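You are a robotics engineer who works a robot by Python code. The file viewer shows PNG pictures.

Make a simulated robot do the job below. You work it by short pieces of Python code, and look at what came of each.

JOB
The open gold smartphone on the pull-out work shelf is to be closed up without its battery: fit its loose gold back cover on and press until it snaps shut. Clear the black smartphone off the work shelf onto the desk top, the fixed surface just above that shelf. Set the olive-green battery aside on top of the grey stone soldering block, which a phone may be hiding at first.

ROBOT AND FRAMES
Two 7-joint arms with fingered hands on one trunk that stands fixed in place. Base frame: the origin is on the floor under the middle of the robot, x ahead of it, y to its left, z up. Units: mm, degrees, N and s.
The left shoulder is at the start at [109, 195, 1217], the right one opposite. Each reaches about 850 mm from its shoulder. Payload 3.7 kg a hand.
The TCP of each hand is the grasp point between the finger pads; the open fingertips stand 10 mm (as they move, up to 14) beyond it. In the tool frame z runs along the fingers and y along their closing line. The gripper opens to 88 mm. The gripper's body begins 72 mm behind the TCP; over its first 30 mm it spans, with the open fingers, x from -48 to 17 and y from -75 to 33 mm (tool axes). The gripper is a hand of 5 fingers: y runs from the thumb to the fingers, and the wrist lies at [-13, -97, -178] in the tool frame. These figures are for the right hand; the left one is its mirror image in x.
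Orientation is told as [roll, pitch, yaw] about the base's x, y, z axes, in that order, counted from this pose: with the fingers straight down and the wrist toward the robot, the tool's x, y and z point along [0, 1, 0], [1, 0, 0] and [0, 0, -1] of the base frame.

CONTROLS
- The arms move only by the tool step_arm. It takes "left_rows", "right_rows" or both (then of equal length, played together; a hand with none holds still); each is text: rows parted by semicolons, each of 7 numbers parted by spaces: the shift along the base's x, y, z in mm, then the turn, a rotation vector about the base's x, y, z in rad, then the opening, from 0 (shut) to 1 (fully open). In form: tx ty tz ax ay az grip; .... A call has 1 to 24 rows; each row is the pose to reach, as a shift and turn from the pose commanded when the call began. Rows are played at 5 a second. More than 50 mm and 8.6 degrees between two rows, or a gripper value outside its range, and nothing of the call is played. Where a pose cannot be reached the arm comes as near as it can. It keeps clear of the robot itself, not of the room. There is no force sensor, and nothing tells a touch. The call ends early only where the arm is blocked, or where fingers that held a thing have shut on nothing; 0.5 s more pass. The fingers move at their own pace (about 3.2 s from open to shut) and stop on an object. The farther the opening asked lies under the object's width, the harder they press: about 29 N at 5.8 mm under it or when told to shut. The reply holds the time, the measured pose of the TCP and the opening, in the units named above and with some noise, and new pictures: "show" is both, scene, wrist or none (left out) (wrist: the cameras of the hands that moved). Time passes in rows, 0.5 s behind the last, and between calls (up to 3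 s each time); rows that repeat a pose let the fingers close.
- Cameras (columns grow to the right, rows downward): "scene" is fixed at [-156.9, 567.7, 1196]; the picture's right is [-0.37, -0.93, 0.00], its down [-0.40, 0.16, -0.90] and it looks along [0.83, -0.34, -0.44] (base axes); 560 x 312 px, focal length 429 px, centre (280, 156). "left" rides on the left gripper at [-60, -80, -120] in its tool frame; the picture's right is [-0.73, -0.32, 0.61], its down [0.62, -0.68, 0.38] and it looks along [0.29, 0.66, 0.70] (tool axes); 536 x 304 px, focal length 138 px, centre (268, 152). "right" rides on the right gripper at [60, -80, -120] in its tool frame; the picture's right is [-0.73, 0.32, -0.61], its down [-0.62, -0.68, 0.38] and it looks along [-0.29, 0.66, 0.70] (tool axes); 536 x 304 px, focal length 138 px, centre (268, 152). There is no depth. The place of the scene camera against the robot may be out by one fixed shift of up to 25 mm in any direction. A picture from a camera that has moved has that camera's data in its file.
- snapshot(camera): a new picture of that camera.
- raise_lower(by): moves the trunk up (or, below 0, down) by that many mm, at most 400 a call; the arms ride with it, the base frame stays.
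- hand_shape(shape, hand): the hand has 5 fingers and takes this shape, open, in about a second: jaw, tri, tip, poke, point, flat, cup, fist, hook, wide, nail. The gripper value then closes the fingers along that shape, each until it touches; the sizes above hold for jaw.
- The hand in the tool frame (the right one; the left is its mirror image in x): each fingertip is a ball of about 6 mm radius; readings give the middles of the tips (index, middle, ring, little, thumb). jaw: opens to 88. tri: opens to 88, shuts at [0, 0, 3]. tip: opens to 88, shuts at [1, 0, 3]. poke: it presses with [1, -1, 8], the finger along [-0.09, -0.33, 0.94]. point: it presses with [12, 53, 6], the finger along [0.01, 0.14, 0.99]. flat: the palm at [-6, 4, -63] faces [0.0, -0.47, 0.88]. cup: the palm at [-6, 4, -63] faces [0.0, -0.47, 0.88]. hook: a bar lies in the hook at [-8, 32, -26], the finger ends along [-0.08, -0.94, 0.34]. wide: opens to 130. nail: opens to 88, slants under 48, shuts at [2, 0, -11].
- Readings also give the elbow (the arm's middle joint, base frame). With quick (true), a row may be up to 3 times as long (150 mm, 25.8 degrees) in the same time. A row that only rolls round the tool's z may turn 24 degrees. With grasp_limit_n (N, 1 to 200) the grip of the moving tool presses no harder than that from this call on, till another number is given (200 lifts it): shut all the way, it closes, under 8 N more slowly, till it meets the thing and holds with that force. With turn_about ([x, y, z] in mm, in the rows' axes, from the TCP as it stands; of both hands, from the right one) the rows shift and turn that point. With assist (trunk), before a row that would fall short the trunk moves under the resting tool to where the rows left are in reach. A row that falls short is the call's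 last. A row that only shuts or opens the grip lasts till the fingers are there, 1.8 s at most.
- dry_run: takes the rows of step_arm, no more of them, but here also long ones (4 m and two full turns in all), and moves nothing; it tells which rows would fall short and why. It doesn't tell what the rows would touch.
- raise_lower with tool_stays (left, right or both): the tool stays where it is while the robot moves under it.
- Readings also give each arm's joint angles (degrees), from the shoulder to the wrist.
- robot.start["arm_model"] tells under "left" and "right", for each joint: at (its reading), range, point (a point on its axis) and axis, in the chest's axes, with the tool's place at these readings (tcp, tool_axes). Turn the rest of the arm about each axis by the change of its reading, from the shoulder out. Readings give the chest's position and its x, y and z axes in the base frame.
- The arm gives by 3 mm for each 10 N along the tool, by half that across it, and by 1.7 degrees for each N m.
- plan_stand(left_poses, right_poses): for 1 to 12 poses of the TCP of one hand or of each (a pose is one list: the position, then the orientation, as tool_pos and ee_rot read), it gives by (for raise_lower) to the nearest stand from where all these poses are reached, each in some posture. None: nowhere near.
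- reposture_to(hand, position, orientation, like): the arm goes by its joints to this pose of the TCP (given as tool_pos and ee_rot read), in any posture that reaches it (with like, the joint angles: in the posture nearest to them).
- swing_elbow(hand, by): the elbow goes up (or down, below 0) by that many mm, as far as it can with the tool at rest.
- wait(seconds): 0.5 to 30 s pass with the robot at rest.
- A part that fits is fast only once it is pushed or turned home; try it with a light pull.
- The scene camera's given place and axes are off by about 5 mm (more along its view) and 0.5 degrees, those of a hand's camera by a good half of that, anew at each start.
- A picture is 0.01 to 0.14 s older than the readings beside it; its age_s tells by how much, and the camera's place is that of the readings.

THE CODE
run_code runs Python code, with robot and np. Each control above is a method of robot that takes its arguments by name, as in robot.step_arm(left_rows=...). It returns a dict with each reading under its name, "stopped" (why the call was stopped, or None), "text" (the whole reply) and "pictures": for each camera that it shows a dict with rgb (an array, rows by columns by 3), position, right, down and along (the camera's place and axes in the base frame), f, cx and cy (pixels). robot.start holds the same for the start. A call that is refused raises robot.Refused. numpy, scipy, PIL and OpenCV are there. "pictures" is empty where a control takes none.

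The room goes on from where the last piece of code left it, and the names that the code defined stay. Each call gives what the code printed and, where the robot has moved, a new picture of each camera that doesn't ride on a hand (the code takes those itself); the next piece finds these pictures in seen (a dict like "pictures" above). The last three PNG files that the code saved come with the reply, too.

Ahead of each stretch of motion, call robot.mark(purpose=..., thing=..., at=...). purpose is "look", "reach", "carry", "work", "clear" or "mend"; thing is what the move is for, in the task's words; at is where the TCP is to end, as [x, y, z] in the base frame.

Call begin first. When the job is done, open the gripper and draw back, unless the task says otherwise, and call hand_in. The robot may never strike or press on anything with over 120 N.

Request:
begin()

```text
The code runs in /workdir/runs/start0.
time_s: 0.0
left_tool_pos: [362.1, 475.5, 986.1]
left_ee_rot: [0.0, 0.0, 0.0]
left_width: 87.6
left_shape: jaw
left_fingertips: [[-5.3, 48.9, 1.6], [8.4, 50.2, 2.4], [23.7, 50.1, -0.1], [36.0, 48.3, -16.3], [0.4, -49.5, 1.4]]
left_joint angles: [27.1, 129.4, -62.2, 127.9, 24.7, -1.8, 82.5]
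left_elbow: [71.1, 470.4, 1406.9]
right_tool_pos: [552.3, 44.3, 1001.8]
right_ee_rot: [0.0, 0.0, 0.1]
right_width: 87.8
right_shape: jaw
right_fingertips: [[5.1, 48.5, 1.2], [-8.7, 49.6, 3.3], [-23.4, 50.3, 0.3], [-35.8, 47.6, -17.0], [0.5, -49.7, 0.6]]
right_joint angles: [79.5, 17.1, -73.3, 110.5, -144.7, 101.5, -101.4]
right_elbow: [415.5, -266.3, 1102.2]
trunk travel left (down, up): [-237.0, 179.0]
chest position: [89.7, 0.8, 1221.1]
chest axes: [[0.9799, 0.0004, -0.1993], [-0.0004, 1.0, 0.0], [0.1993, 0.0001, 0.9799]]
at 0 s; pictures: scene
```

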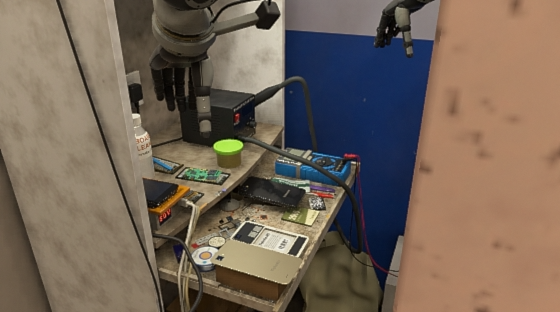

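```python
from PIL import Image
import cv2, json
print({k:v for k,v in robot.start.items() if k not in ('pictures','text')})
def save(p,name,s=3,box=None):
    im=Image.fromarray(np.asarray(p['rgb']).astype(np.uint8))
    if box: im=im.crop(box)
    im=im.resize((int(im.width*s),int(im.height*s)),Image.LANCZOS); im.save(name)
P0={}
for c in ['scene','left','right']:
    r=robot.snapshot(camera=c)
    P0[c]=r['pictures'][c]
    print({k:v for k,v in P0[c].items() if k!='rgb'})
save(P0['scene'],'s.png',5,(120,90,400,312))
save(P0['left'],'l.png',3)
save(P0['right'],'r.png',3)
```

```text
{'stopped': None, 'time_s': 0.0, 'left_tool_pos': [362.1, 475.5, 986.1], 'left_ee_rot': [0.0, 0.0, 0.0], 'left_width': 87.6, 'left_shape': 'jaw', 'left_fingertips': [[-5.3, 48.9, 1.6], [8.4, 50.2, 2.4], [23.7, 50.1, -0.1], [36.0, 48.3, -16.3], [0.4, -49.5, 1.4]], 'left_joint angles': [27.1, 129.4, -62.2, 127.9, 24.7, -1.8, 82.5], 'left_elbow': [71.1, 470.4, 1406.9], 'right_tool_pos': [552.3, 44.3, 1001.8], 'right_ee_rot': [0.0, 0.0, 0.1], 'right_width': 87.8, 'right_shape': 'jaw', 'right_fingertips': [[5.1, 48.5, 1.2], [-8.7, 49.6, 3.3], [-23.4, 50.3, 0.3], [-35.8, 47.6, -17.0], [0.5, -49.7, 0.6]], 'right_joint angles': [79.5, 17.1, -73.3, 110.5, -144.7, 101.5, -101.4], 'right_elbow': [415.5, -266.3, 1102.2], 'trunk travel left (down, up)': [-237.0, 179.0], 'chest position': [89.7, 0.8, 1221.1], 'chest axes': [[0.9799, 0.0004, -0.1993], [-0.0004, 1.0, 0.0], [0.1993, 0.0001, 0.9799]], 'arm_model': {'left': {'at': [27.06, 129.38, -62.17, 127.85, 24.73, -1.79, 82.51], 'range': [[-66.0, 170.0], [-23.0, 147.0], [-147.0, 147.0], [2.0, 144.0], [-164.0, 164.0], [-115.0, 115.0], [-172.0, 172.0]], 'point': [[20.0, 125.0, 0.0], [20.0, 195.0, 0.0], [-8.8, 272.2, 56.4], [-54.2, 469.1, 176.2], [26.1, 494.6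, 117.4], [183.0, 488.1, -20.4], [224.1, 488.1, -56.9]], 'axis': [[0.0, -1.0, 0.0], [0.8906, 0.0, 0.4548], [0.2886, -0.7729, -0.565], [-0.6235, 0.2962, -0.7236], [-0.7508, 0.0312, 0.6598], [-0.6575, -0.1304, -0.7421], [-0.7485, 0.0002, 0.6631]], 'slides': [False, False, False, False, False, False, False], 'tcp': [313.2, 475.5, -175.5], 'tool_axes': [[0.0001, 1.0, -0.0002], [0.9801, -0.0001, 0.1987], [0.1987, -0.0002, -0.9801]]}, 'right': {'at': [79.47, 17.14, -73.35, 110.53, -144.74, 101.46, -101.41], 'range': [[-66.0, 170.0], [-23.0, 147.0], [-147.0, 147.0], [2.0, 144.0], [-164.0, 164.0], [-115.0, 115.0], [-172.0, 172.0]], 'point': [[20.0, -125.0, 0.0], [20.0, -195.0, 0.0], [113.8, -224.4, -17.4], [342.6, -265.6, -51.2], [370.4, -169.8, -26.5], [366.2, 30.9, 31.3], [407.3, 30.9, -5.1]], 'axis': [[0.0, -1.0, 0.0], [-0.1827, 0.0, -0.9832], [0.9395, -0.2947, -0.1746], [0.092, -0.2738, 0.9574], [-0.0204, 0.9607, 0.2767], [-0.6499, 0.1976, -0.7339], [0.7487, 0.0001, -0.6629]], 'slides': [False, False, False, False, False, False, False], 'tcp': [496.5, 43.5, -123.7], 'tool_axes': [[-0.0002, 1.0, -0.0001], [0.98, 0.0002, 0.199], [0.199, -0.0001, -0.98]]}}}
{'position': array([-156.9,  567.7, 1196. ]), 'right': array([-0.3748, -0.9271,  0.    ]), 'down': array([-0.4048,  0.1637, -0.8996]), 'along': array([ 0.834 , -0.3372, -0.4366]), 'f': 428.6, 'cx': 280.0, 'cy': 156.0, 'age_s': 0.048}
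{'position': array([ 281.3,  416.6, 1107.2]), 'right': array([-0.3243, -0.7252, -0.6074]), 'down': array([-0.6813,  0.6245, -0.3819]), 'along': array([ 0.6563,  0.29  , -0.6966]), 'f': 138.1, 'cx': 268.0, 'cy': 152.0, 'age_s': 0.034}
{'position': array([ 472.4,  103.8, 1121.1]), 'right': array([ 0.3231, -0.7261,  0.6068]), 'down': array([-0.681 , -0.6237, -0.3837]), 'along': array([ 0.6571, -0.2894, -0.6961]), 'f': 138.1, 'cx': 268.0, 'cy': 152.0, 'age_s': 0.04}
at 0 s; pictures: s.png, l.png, r.png
```

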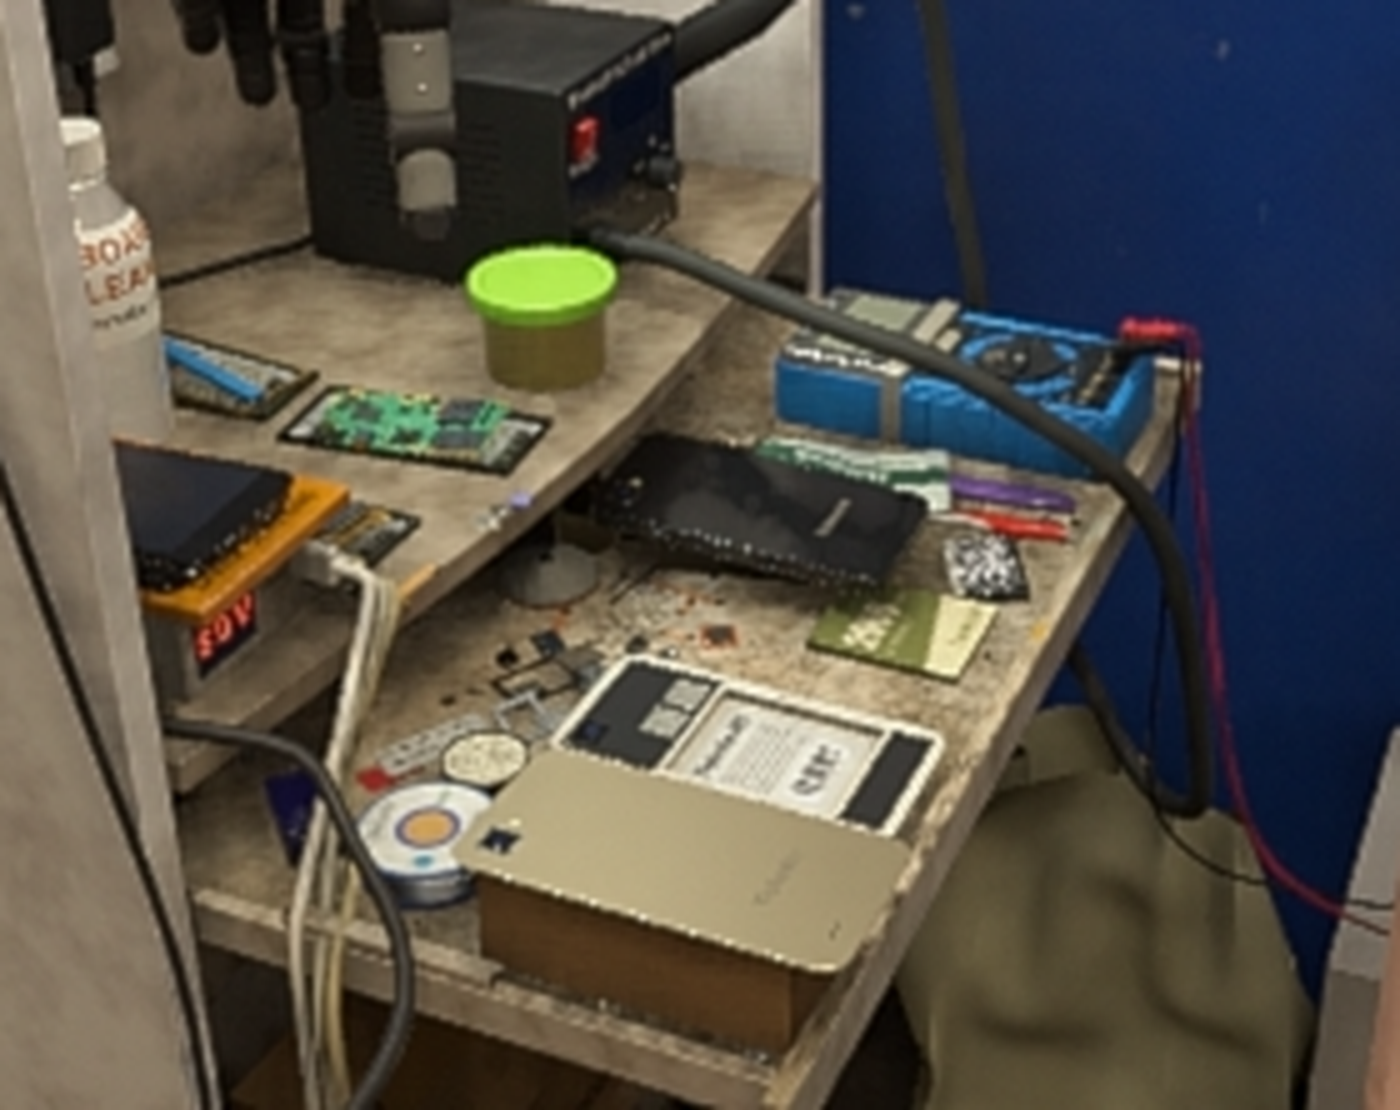

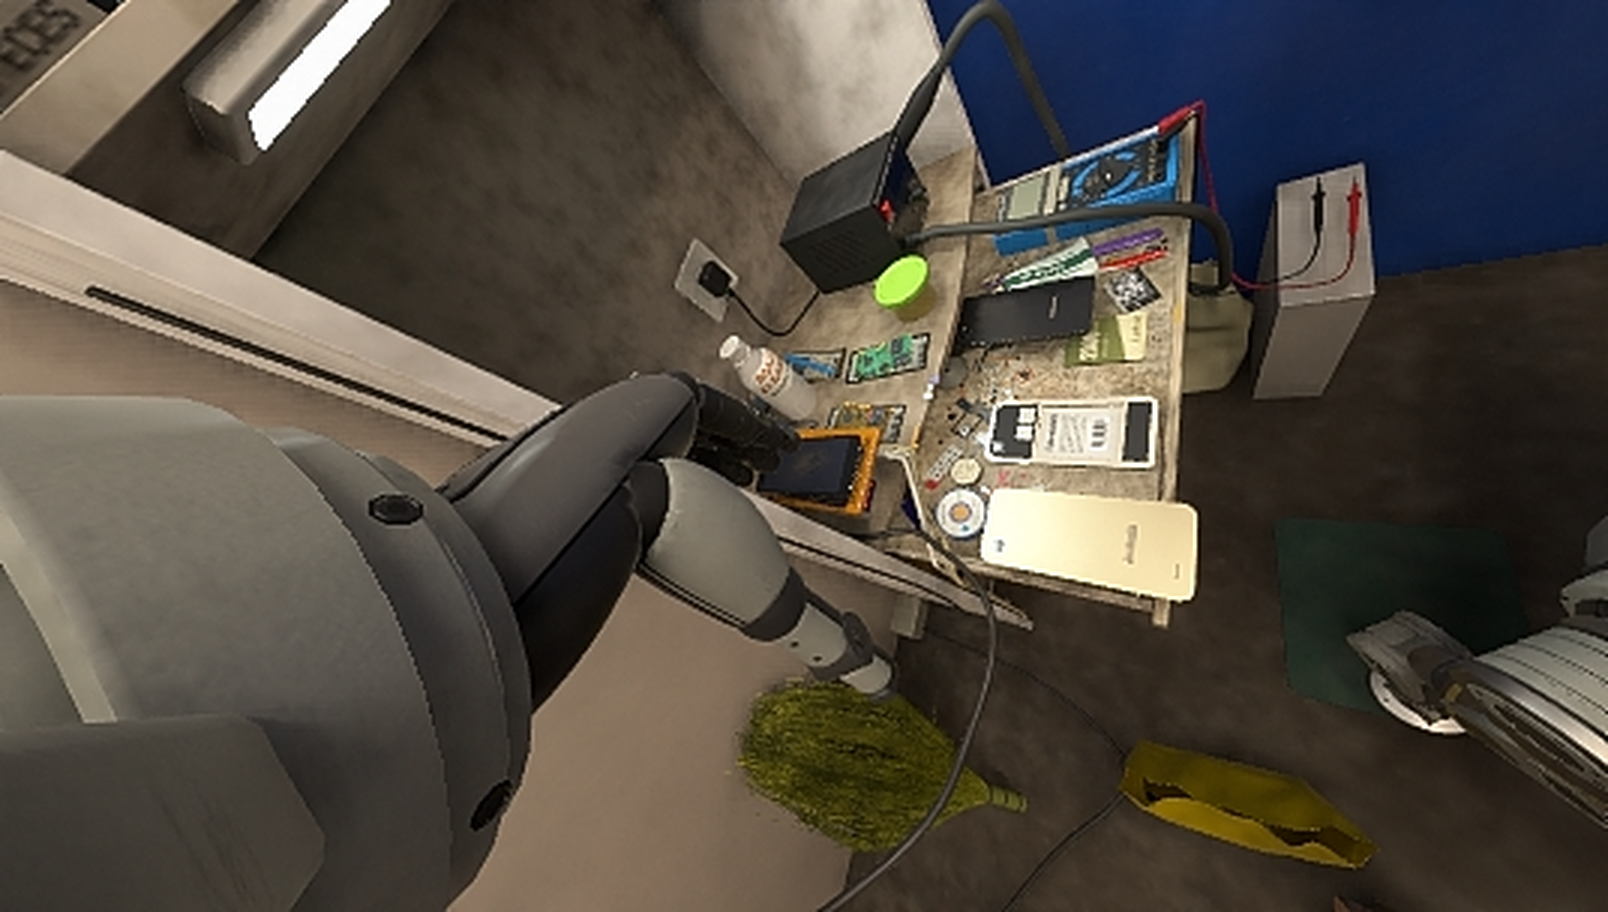

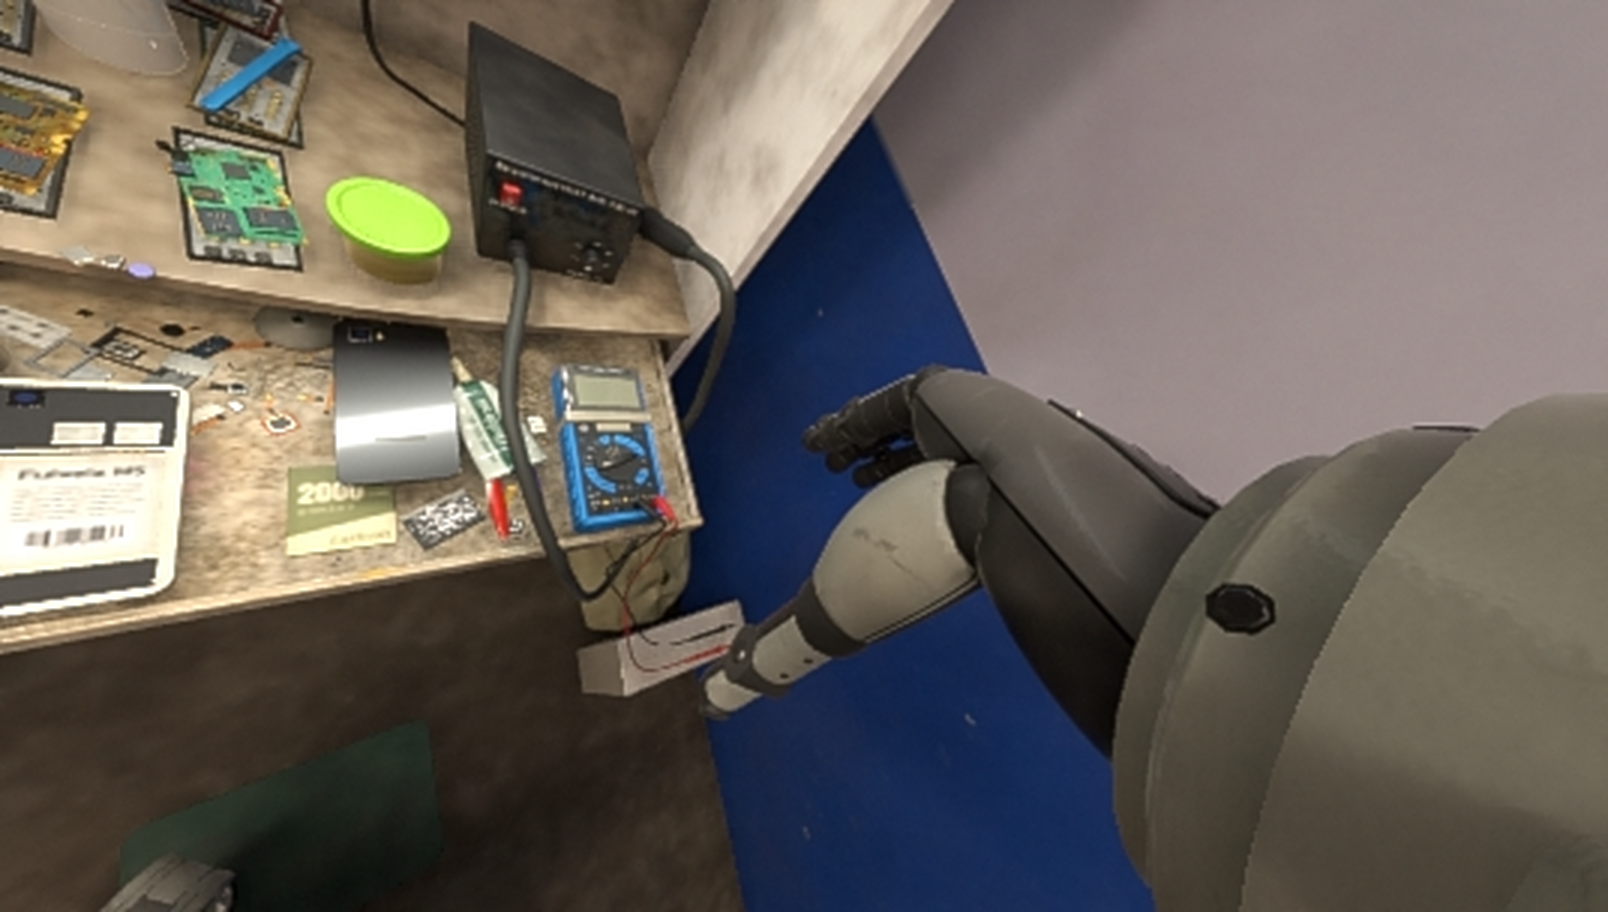

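```python
from PIL import ImageDraw
def snap(c,n=6):
    ps=[robot.snapshot(camera=c)['pictures'][c] for i in range(n)]
    p=dict(ps[-1]); p['rgb']=np.mean([np.asarray(q['rgb'],float) for q in ps],0)
    for k in ['position','right','down','along']:
        p[k]=np.mean([np.asarray(q[k],float) for q in ps],0)
    return p
def ray(p,u,v):
    d=np.array(p['along'])+np.array(p['right'])*(u-p['cx'])/p['f']+np.array(p['down'])*(v-p['cy'])/p['f']
    return np.array(p['position'],float),d/np.linalg.norm(d)
def onz(p,u,v,z):
    o,d=ray(p,u,v); return o+d*(z-o[2])/d[2]
def proj(p,X):
    d=np.array(X,float)-p['position']; z=d@p['along']
    return np.stack([p['cx']+p['f']*(d@p['right'])/z,p['cy']+p['f']*(d@p['down'])/z],-1)
def tri(*obs):
    A=np.zeros((3,3));b=np.zeros(3)
    for p,u,v in obs:
        o,d=ray(p,u,v);M=np.eye(3)-np.outer(d,d);A+=M;b+=M@o
    X=np.linalg.solve(A,b)
    return X.round(1),[round(float(np.linalg.norm(np.cross(X-ray(p,u,v)[0],ray(p,u,v)[1]))),1) for p,u,v in obs]
def zoom(p,name,box,s=8,step=10,gain=1.0,gamma=1.0,pts=None,grid=True):
    a=np.clip((np.asarray(p['rgb'],float)/255*gain),0,1)**gamma*255
    im=Image.fromarray(a.astype(np.uint8)).crop(box); im=im.resize((im.width*s,im.height*s),Image.BICUBIC)
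    d=ImageDraw.Draw(im)
    for u in range((box[0]+step-1)//step*step,box[2],step):
        d.line([((u-box[0])*s,0),((u-box[0])*s,8)],fill='yellow'); d.text(((u-box[0])*s+2,8),str(u),fill='yellow')
    for v in range((box[1]+step-1)//step*step,box[3],step):
        d.line([(0,(v-box[1])*s),(8,(v-box[1])*s)],fill='yellow'); d.text((10,(v-box[1])*s-4),str(v),fill='yellow')
    if grid:
      for u in range((box[0]+step-1)//step*step,box[2],step):
        for v in range((box[1]+step-1)//step*step,box[3],step):
            x=(u-box[0])*s;y=(v-box[1])*s; d.ellipse([x-1,y-1,x+1,y+1],fill='cyan')
    if pts is not None:
        for X in pts:
            u,v=proj(p,X); x=(u-box[0])*s;y=(v-box[1])*s; d.ellipse([x-2,y-2,x+2,y+2],fill='red')
    im.save(name)
S0=snap('scene');L0=snap('left');R0=snap('right')
zoom(S0,'s.png',(180,160,350,310),8)
zoom(L0,'l.png',(290,70,420,210),9)
zoom(R0,'r.png',(0,80,190,220),8)
```

```text
at 0 s; pictures: s.png, l.png, r.png
```

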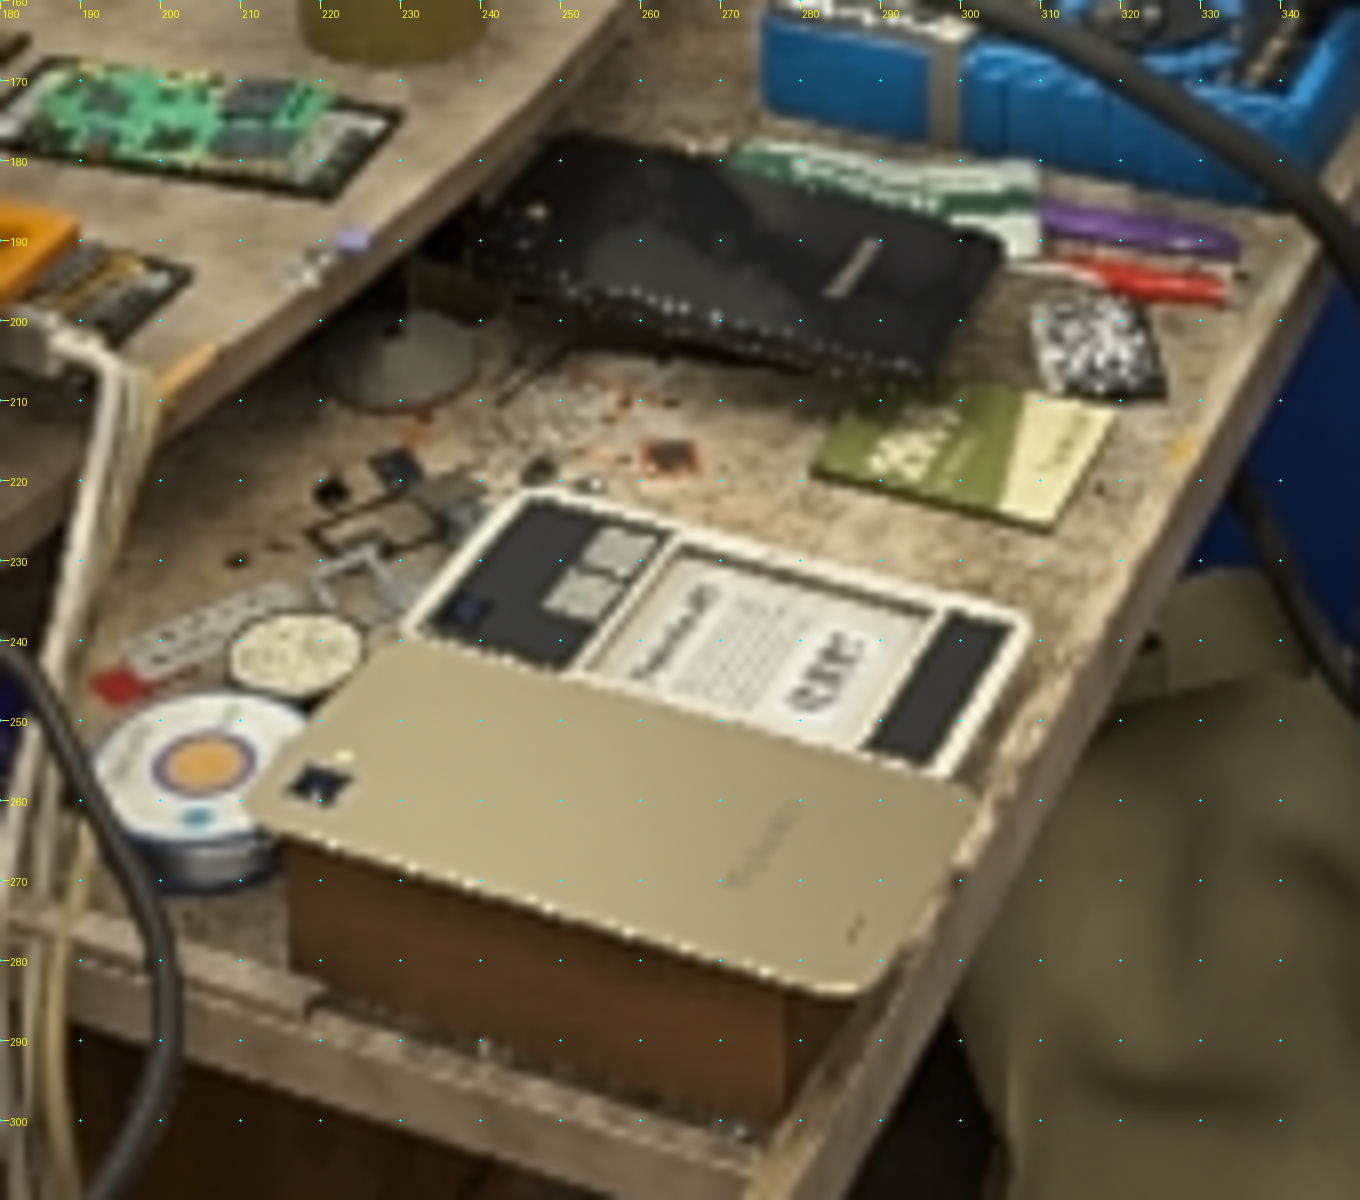

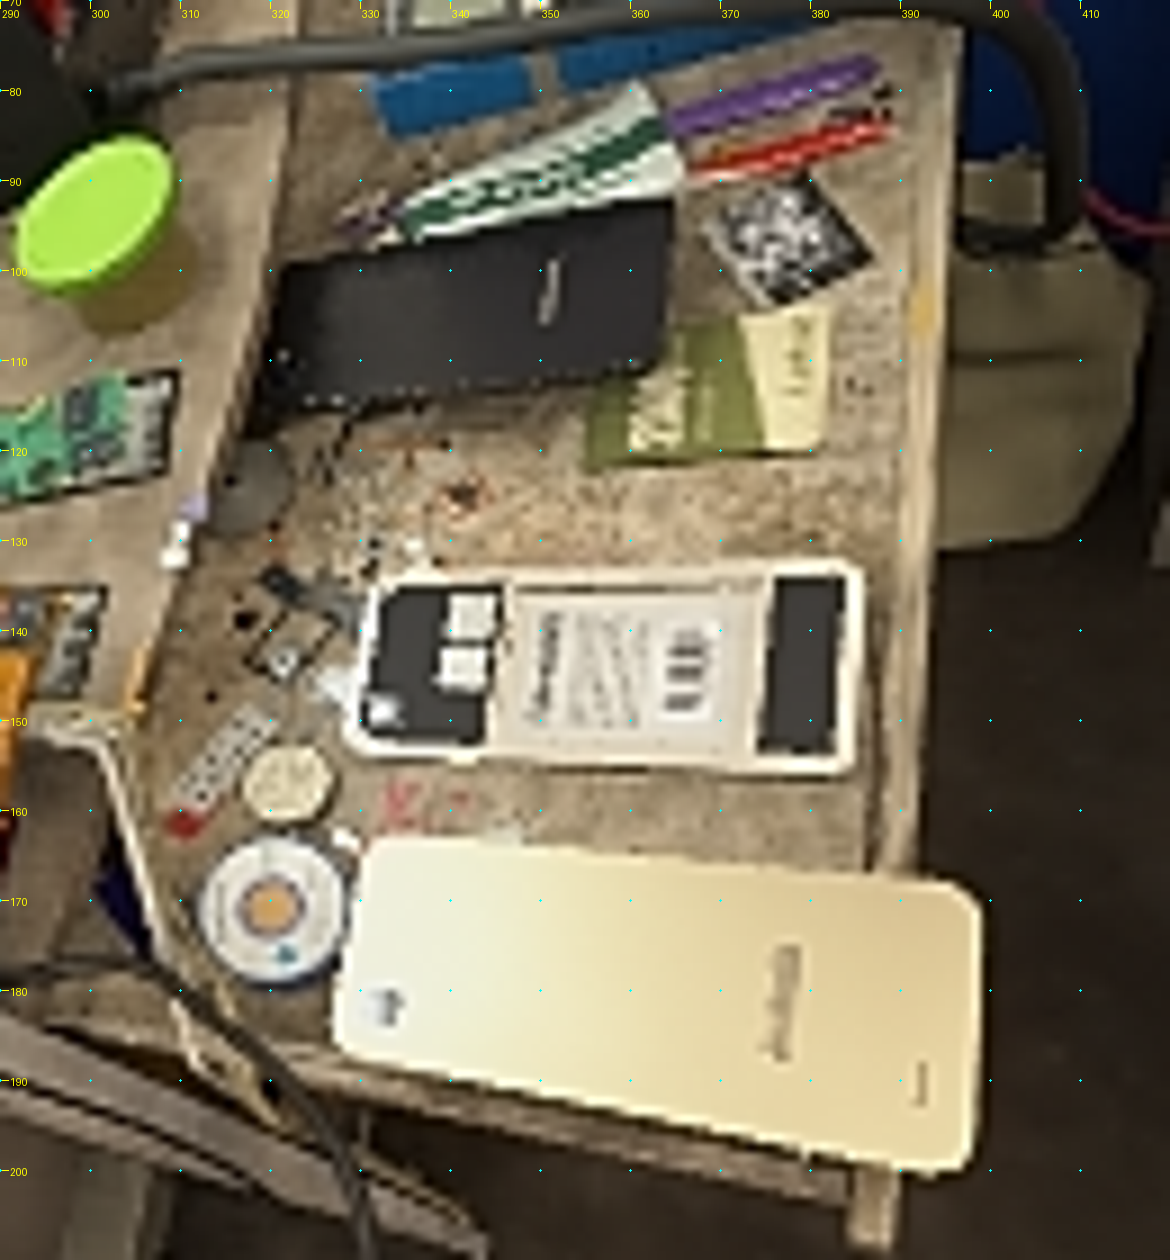

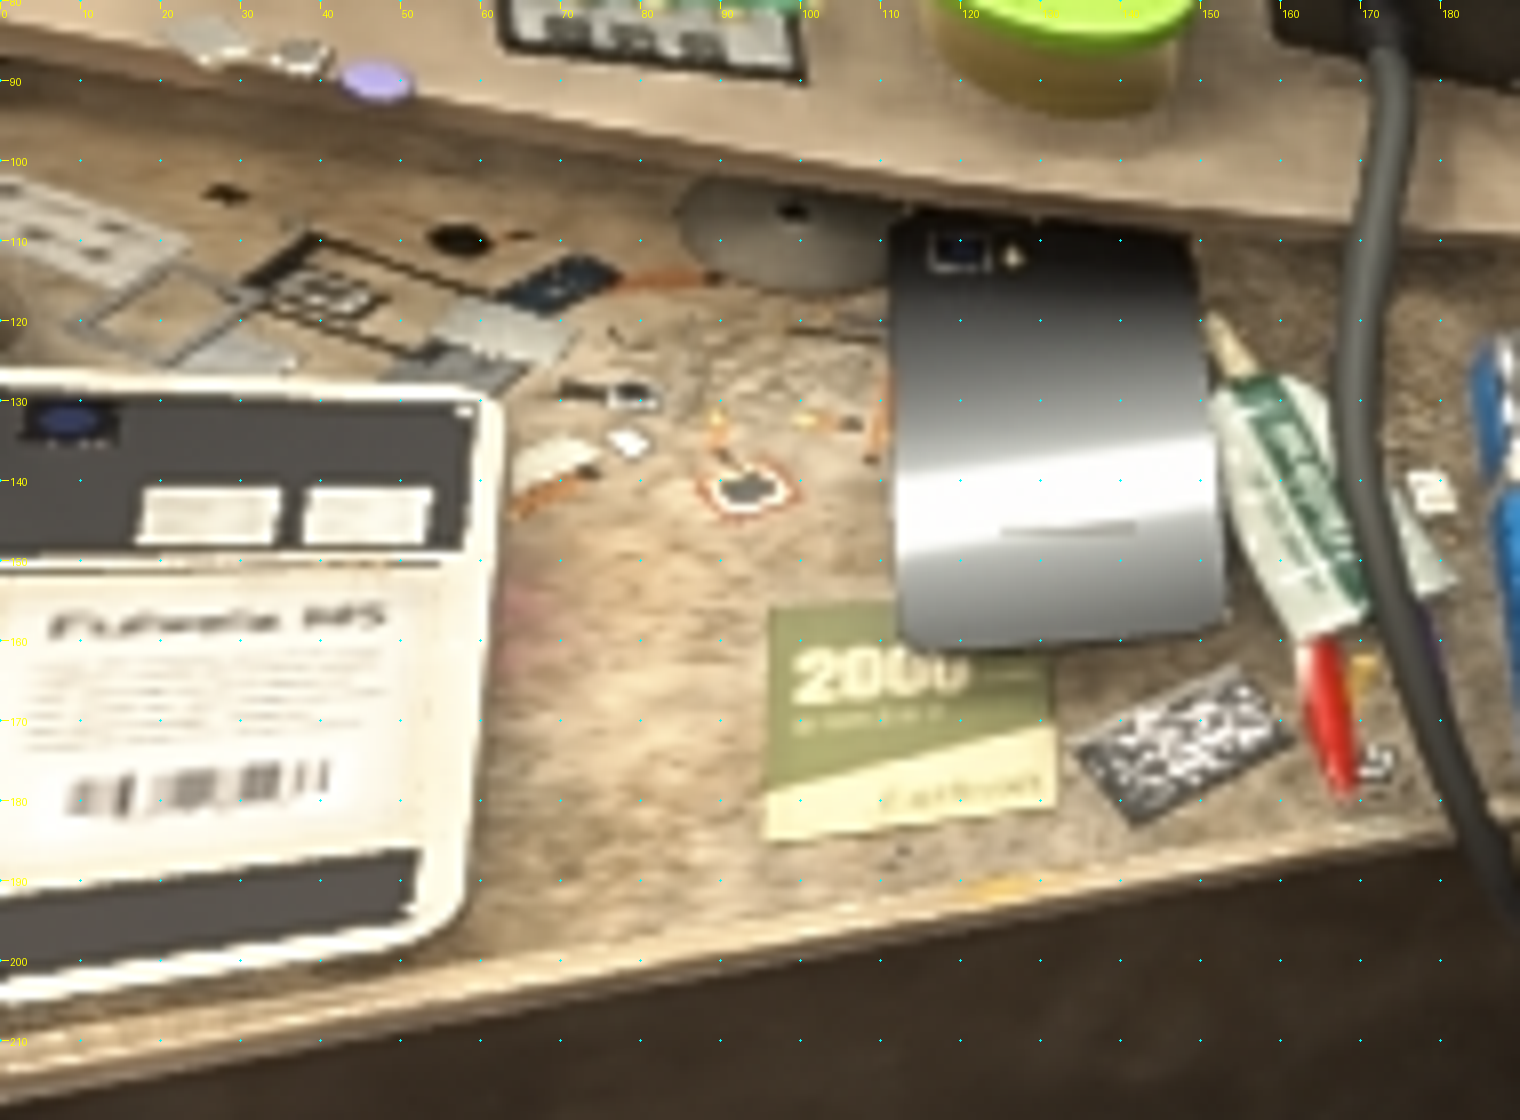

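```python
M={'bat_cn':((380.9,119.8),(95.4,185.0),(311.5,225.5)),
'bat_on':((354.8,121.5),(96.2,155.7),(281.3,218.5)),
'bat_cf':((382.2,103.3),(132,180.5),(319.3,211)),
'chip':((341.5,125),(93.4,141),(263.8,217)),
'purple':((311.5,126.3),(47,90),(224,189.8)),
'bflash':((321.4,109.5),(126.7,112),(247.2,186.3)),
'blogo':((351,102.2),(133.5,146),(286.5,193.4)),
'pcam':((332.3,148.7),(8.6,132.3),(238.3,236)),
'sim1':((342.6,138.5),(45.8,144.3),(257.5,228.6)),
'sim2':((341.3,144.2),(26.2,144.4),(252.7,234.3)),
'barc':((366.3,145),(24.7,178.4),(283.3,244)),
'yellow':((392.5,104.3),(126,191),(327.8,216)),
'lid':((300.4,93.5),(129.5,72.5),(228.5,146))}
for k,(l,r,s) in M.items():
    print(k,tri((L0,*l),(R0,*r)),tri((L0,*l),(R0,*r),(S0,*s)), (proj(S0,tri((L0,*l),(R0,*r))[0])-s).round(1))
zoom(S0,'s.png',(120,80,310,240),7)
zoom(L0,'l.png',(220,30,340,190),8,gamma=0.8)
zoom(R0,'r.png',(0,0,240,130),6)
```

```text
bat_cn (array([498.5, 239.9, 671.9]), [0.3, 0.3]) (array([496.7, 237.8, 680. ]), [5.1, 1.6, 4.8]) [-3.3  4.3]
bat_on (array([543.8, 285.2, 675.9]), [0.9, 0.9]) (array([542.4, 283.8, 681.1]), [3.2, 1.3, 2.5]) [-1.6  2.7]
bat_cf (array([537.2, 200.7, 673.6]), [0.1, 0.1]) (array([535. , 199.6, 682.2]), [5.0, 1.2, 4.3]) [-2.4  4.4]
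chip (array([566.8, 316.3, 671.1]), [0.8, 0.8]) (array([564.9, 314.5, 677.8]), [3.8, 1.5, 2.8]) [-1.6  3.5]
purple (array([583.7, 392.7, 745.5]), [0.8, 0.8]) (array([582.3, 391.1, 751.2]), [3.6, 1.8, 3.4]) [-0.6  3.9]
bflash (array([654.9, 325.3, 698.3]), [1.3, 1.3]) (array([650.8, 322.8, 707.4]), [5.5, 1.9, 4.2]) [-2.1  4.6]
blogo (array([596.1, 252. , 696.8]), [0.6, 0.6]) (array([593.2, 250.7, 705.1]), [4.8, 1.5, 3.8]) [-1.8  4.3]
pcam (array([508.6, 389.3, 684.2]), [0.1, 0.1]) (array([507.8, 387.6, 688.7]), [2.4, 1.2, 1.8]) [-1.2  2.7]
sim1 (array([518.4, 346.7, 681.2]), [0.8, 0.8]) (array([517.2, 344.8, 687.5]), [3.6, 1.6, 2.6]) [-1.5  3.7]
sim2 (array([504.9, 361.1, 681. ]), [0.2, 0.2]) (array([503.9, 359.3, 686.8]), [3.1, 1.5, 2.4]) [-1.3  3.5]
barc (array([461.8, 315.8, 672.8]), [0.4, 0.4]) (array([460.9, 313.5, 680.3]), [4.3, 1.6, 3.4]) [-2.4  4.5]
yellow (array([513.9, 191.6, 675.4]), [0.1, 0.1]) (array([512.3, 190.6, 682. ]), [4.1, 0.9, 3.7]) [-2.2  3.4]
lid (array([694.4, 348.5, 786.8]), [1.5, 1.5]) (array([691.8, 347.4, 793.2]), [4.9, 1.9, 5.2]) [-0.1  4.5]
at 0 s; pictures: s.png, l.png, r.png
```

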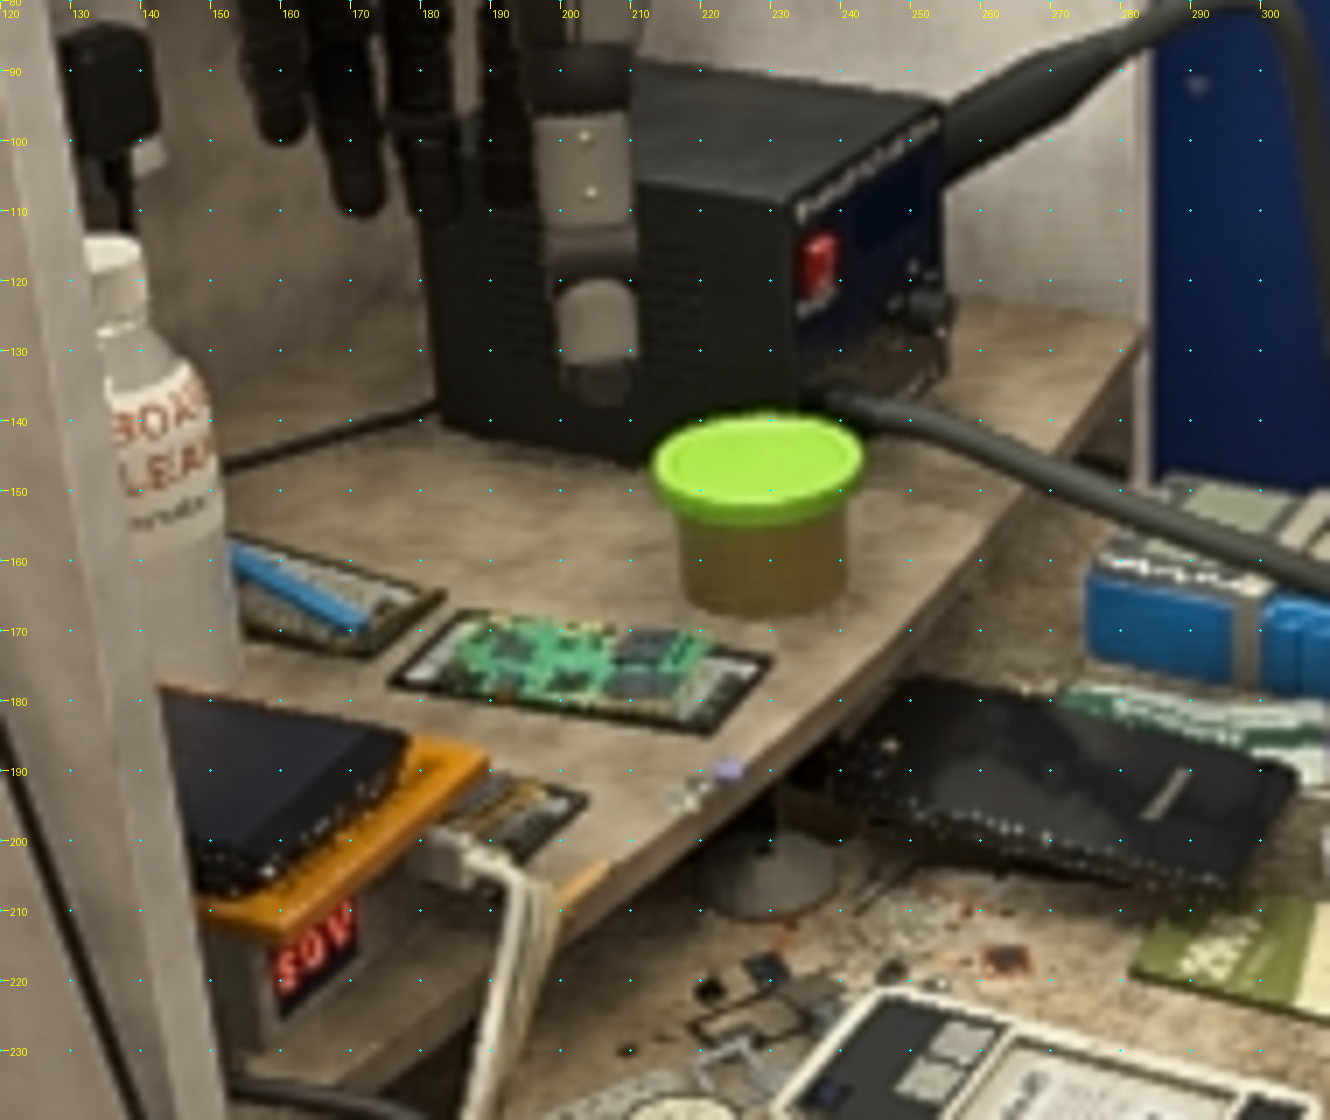

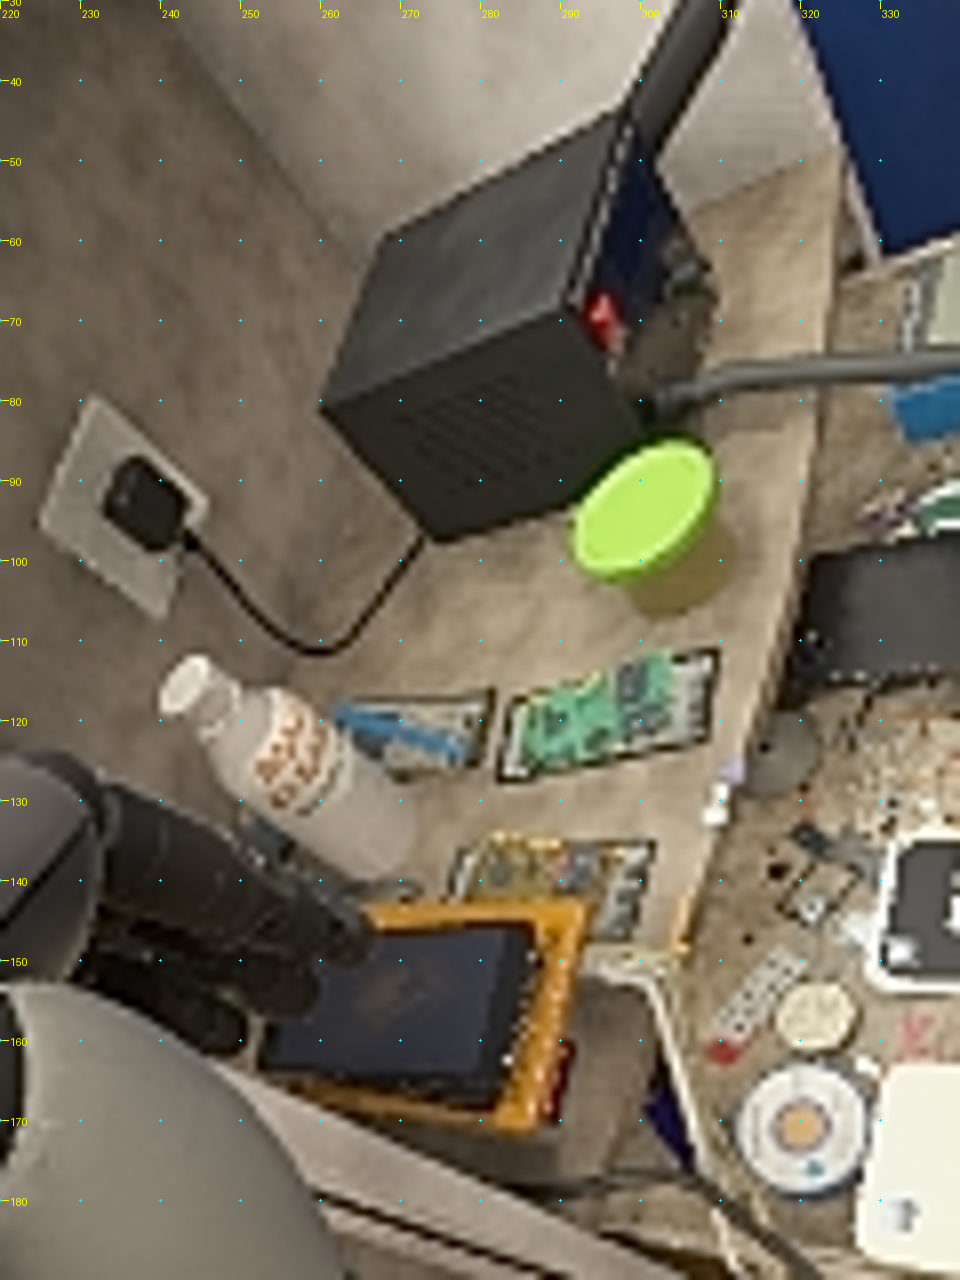

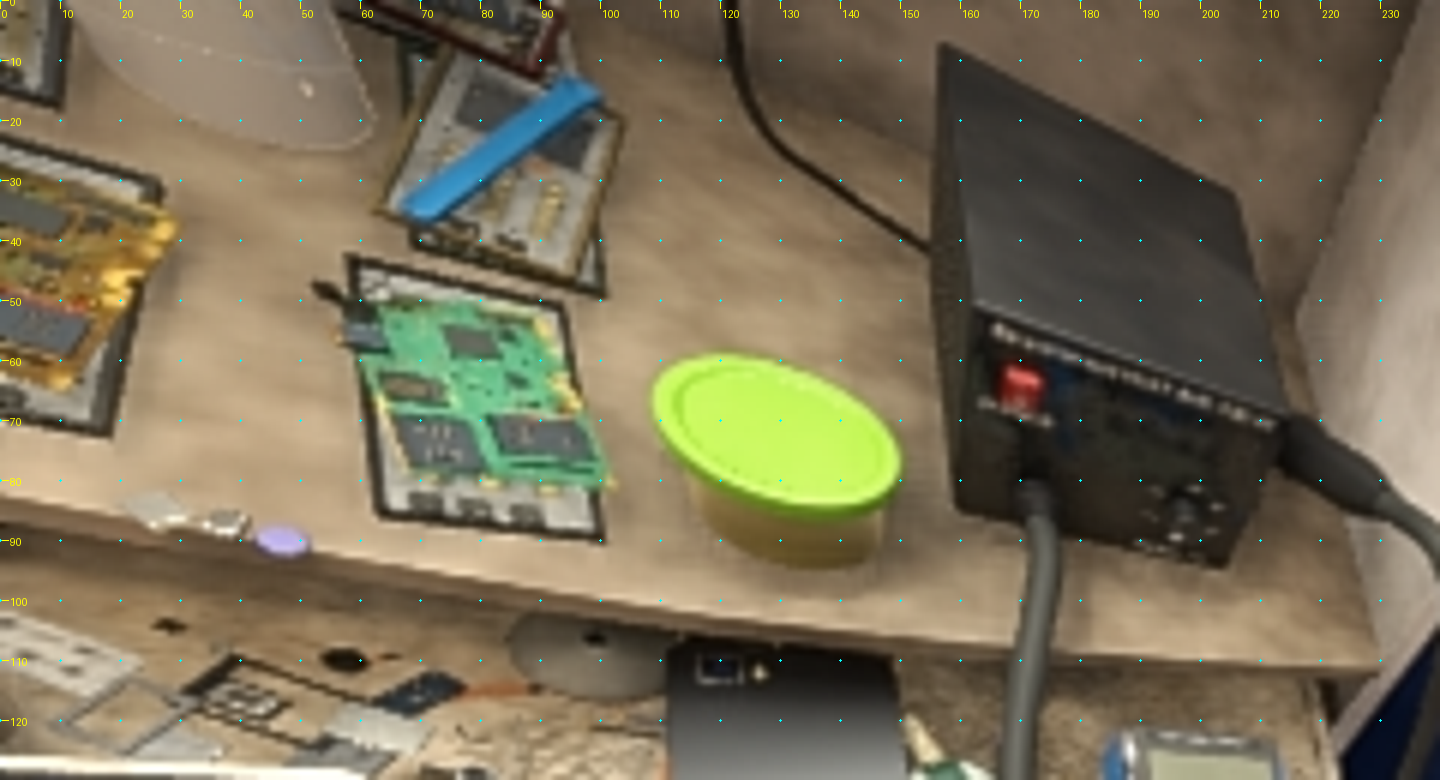

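```python
from scipy.optimize import least_squares
from scipy.spatial.transform import Rotation as Rot
S0['cam']='scene';L0['cam']='left';R0['cam']='right'
PIC={'S0':S0,'L0':L0,'R0':R0}
OBS={k:[('L0',)+l,('R0',)+r,('S0',)+s] for k,(l,r,s) in M.items()}
OBS['st_fl']=[('L0',290.7,67.8),('R0',162.3,51.0),('S0',232.2,109)]
OBS['st_fr']=[('L0',298.3,42.3),('R0',214.2,68.8),('S0',254.8,94.6)]
OBS['red']=[('L0',295,70),('R0',170.2,64.5),('S0',237.2,117.6)]
OBS['fr_a']=[('L0',309.9,111),('R0',101,90.2),('S0',230.5,173.6)]
OBS['fr_b']=[('L0',308.2,122.3),('R0',62.7,86.3),('S0',221.5,184.3)]
OBS['fr_c']=[('L0',282.2,127.8),('R0',57.4,42.2),('S0',175.5,177.4)]
OBS['fr_d']=[('L0',301.8,135),('S0',204,193.8)]
OBS['ccam']=[('L0',333,181.7),('S0',220,258)]
OBS['cspk']=[('L0',392.3,190.4),('S0',286.8,276)]
OBS['clogo']=[('L0',377.2,181.4),('S0',275.5,265.7)]
OBS['reel']=[('L0',320.1,171),('S0',205.5,255.4)]
OBS['reeldot']=[('L0',321.9,175.9),('S0',204.7,262.1)]
OBS['tin']=[('L0',322,157),('S0',217,241.7)]
OBS['redp']=[('L0',310.5,161.5),('S0',194.8,245.8)]
OBS['blk']=[('L0',317.1,138.7),('R0',57.5,110),('S0',221.3,221.2)]
CORR={c:np.zeros(6) for c in ['scene','left','right']}
def corr(p,c=None):
    c=CORR[p['cam']] if c is None else c
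    A=np.stack([p['right'],p['down'],p['along']],1); U,_,Vt=np.linalg.svd(A); A=U@Vt
    q=dict(p); q['position']=p['position']+A@c[:3]
    B=A@Rot.from_rotvec(np.radians(c[3:])).as_matrix()
    q['right'],q['down'],q['along']=B.T
    return q
KNOWN=[]
def ba(verbose=True):
    names=[k for k in OBS if len(OBS[k])>1]
    X0=[tri(*[(corr(PIC[n]),u,v) for n,u,v in OBS[k]])[0] for k in names]
    cams=['scene','left','right']
    x0=np.concatenate([CORR[c] for c in cams]+X0)
    def f(x):
        C={c:x[6*i:6*i+6] for i,c in enumerate(cams)}
        Q={n:corr(p,C[p['cam']]) for n,p in PIC.items()}
        r=[C['scene']/np.array([12,12,14,.5,.5,.5]),C['left']/np.array([2,2,3,.25,.25,.25]),C['right']/np.array([2,2,3,.25,.25,.25])]
        for i,k in enumerate(names):
            X=x[18+3*i:21+3*i]
            for n,u,v in OBS[k]: r.append((proj(Q[n],X)-[u,v])/0.4)
        for n,X,u,v,s in KNOWN: r.append((proj(Q[n],X)-[u,v])/s)
        return np.concatenate(r)
    s=least_squares(f,x0,loss='soft_l1',f_scale=2)
    for i,c in enumerate(cams): CORR[c]=s.x[6*i:6*i+6]
    cov=np.linalg.inv(s.jac.T@s.jac); sd=np.sqrt(np.diag(cov))
    PT={k:s.x[18+3*i:21+3*i] for i,k in enumerate(names)}
    print({c:CORR[c].round(2) for c in cams},np.sqrt(np.mean(s.fun**2)))
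    if verbose:
      for i,k in enumerate(names): print(k,PT[k].round(1),sd[18+3*i:21+3*i].round(1),[round(float(np.linalg.norm(proj(corr(PIC[n]),PT[k])-[u,v])),1) for n,u,v in OBS[k]])
    return PT
PT=ba()
TH=np.radians(-45)
eu=np.array([np.cos(TH),np.sin(TH),0]);ev=np.array([-np.sin(TH),np.cos(TH),0]);ez=np.array([0,0,1.])
def W(u,v,z): return eu*u+ev*v+ez*z
def D(X): X=np.asarray(X,float); return np.stack([X@eu,X@ev,X@ez],-1)
def ortho(p,z,box,s=3,name=None,step=20,gamma=1.0,gain=1.0,polys=None,raw=False):
    p=corr(p)
    u0,v0,u1,v1=box
    U,V=np.meshgrid(u0+(np.arange(int((u1-u0)*s))+.5)/s,v1-(np.arange(int((v1-v0)*s))+.5)/s)
    X=U[...,None]*eu+V[...,None]*ev+z*ez
    uv=proj(p,X).astype(np.float32)-0.5
    a=cv2.remap(np.asarray(p['rgb'],np.float32),uv[...,0],uv[...,1],cv2.INTER_CUBIC)
    if raw: return a
    im=Image.fromarray((np.clip(a/255*gain,0,1)**gamma*255).astype(np.uint8)); d=ImageDraw.Draw(im)
    for u in range(int(np.ceil(u0/step))*step,int(u1),step):
        d.text(((u-u0)*s-6,2),str(u),fill='yellow')
        for v in range(int(np.ceil(v0/step))*step,int(v1),step):
            x=(u-u0)*s;y=(v1-v)*s; d.ellipse([x-1,y-1,x+1,y+1],fill='cyan')
    for v in range(int(np.ceil(v0/step))*step,int(v1),step): d.text((2,(v1-v)*s-5),str(v),fill='yellow')
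    for pl in (polys or []):
        d.line([((a-u0)*s,(v1-b)*s) for a,b in list(pl)+[pl[0]]],fill='red')
    if name: im.save(name)
    return im
ortho(L0,677,(-160,440,400,800),2.6,'a.png')
ortho(R0,745,(-100,640,500,1020),2.5,'b.png')
ortho(L0,745,(-100,640,500,1020),2.5,'c.png')
```

```text
{'scene': array([ 0.09, 14.63, 15.13,  0.3 , -0.14,  0.23]), 'left': array([-0.75, -0.16, -2.57,  0.03, -0.01, -0.04]), 'right': array([-0.34,  0.2 ,  1.78, -0.15, -0.03, -0.05])} 0.4515429689579359
bat_cn [498.1 237.9 673. ] [2.9 2.1 5.5] [0.3, 0.2, 0.5]
bat_on [544.  284.2 674. ] [3.2 2.1 5.5] [0.4, 0.3, 0.3]
bat_cf [536.8 199.5 675. ] [3.1 2.2 5.5] [0.1, 0.2, 0.1]
chip [566.9 314.9 670.9] [3.4 2.2 5.6] [0.0, 0.1, 0.1]
purple [584.3 391.7 744.5] [3.5 2.4 4.9] [0.1, 0.0, 0.0]
bflash [653.8 322.6 700.7] [4.2 2.2 5.4] [0.5, 0.1, 0.3]
blogo [595.9 250.6 697.8] [3.6 2.1 5.4] [0.1, 0.1, 0.1]
pcam [508.6 388.3 682.3] [3.  2.4 5.5] [0.4, 0.0, 0.3]
sim1 [518.8 345.4 680.8] [3.  2.2 5.5] [0.2, 0.1, 0.0]
sim2 [505.1 359.9 680.2] [3.  2.2 5.5] [0.1, 0.1, 0.0]
barc [462.  313.9 673.8] [2.7 2.1 5.5] [0.4, 0.1, 0.2]
yellow [513.8 190.6 674.8] [3.  2.2 5.5] [0.4, 0.1, 0.4]
lid [695.3 347.8 786.6] [4.4 2.3 4.6] [0.2, 0.2, 0.3]
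st_fl [746.7 321.  852.9] [4.9 2.2 4. ] [0.4, 0.1, 0.1]
st_fr [824.2 240.6 855.6] [6.1 2.2 4.3] [0.2, 0.4, 0.4]
red [757.4 308.1 826.8] [5.1 2.2 4.3] [0.6, 0.1, 0.2]
fr_a [642.5 360.9 745.5] [4.  2.3 4.9] [0.3, 0.3, 0.4]
fr_b [605.5 390.5 745.3] [3.7 2.4 4.9] [0.2, 0.5, 0.3]
fr_c [671.2 473.3 746.7] [4.4 3.1 5. ] [0.4, 0.4, 0.3]
fr_d [581.7 432.7 745.8] [4.8 2.7 5.5] [0.1, 0.0]
ccam [411.2 447.  719.8] [2.8 2.6 5.4] [0.2, 0.1]
cspk [331.  361.4 718.4] [2.4 2.1 5.3] [0.0, 0.0]
clogo [359.3 369.4 719.3] [2.5 2.2 5.3] [0.0, 0.0]
reel [471.4 460.4 684.7] [3.4 2.8 5.8] [0.1, 0.0]
reeldot [456.1 465.4 682.8] [3.2 2.9 5.8] [0.1, 0.0]
tin [509.5 429.7 679.5] [3.8 2.7 5.9] [0.1, 0.1]
redp [527.1 469.4 669.1] [4. 3. 6.] [0.0, 0.0]
blk [583.  402.1 672.4] [3.6 2.5 5.7] [0.1, 0.2, 0.1]
at 0 s; pictures: a.png, b.png, c.png
```

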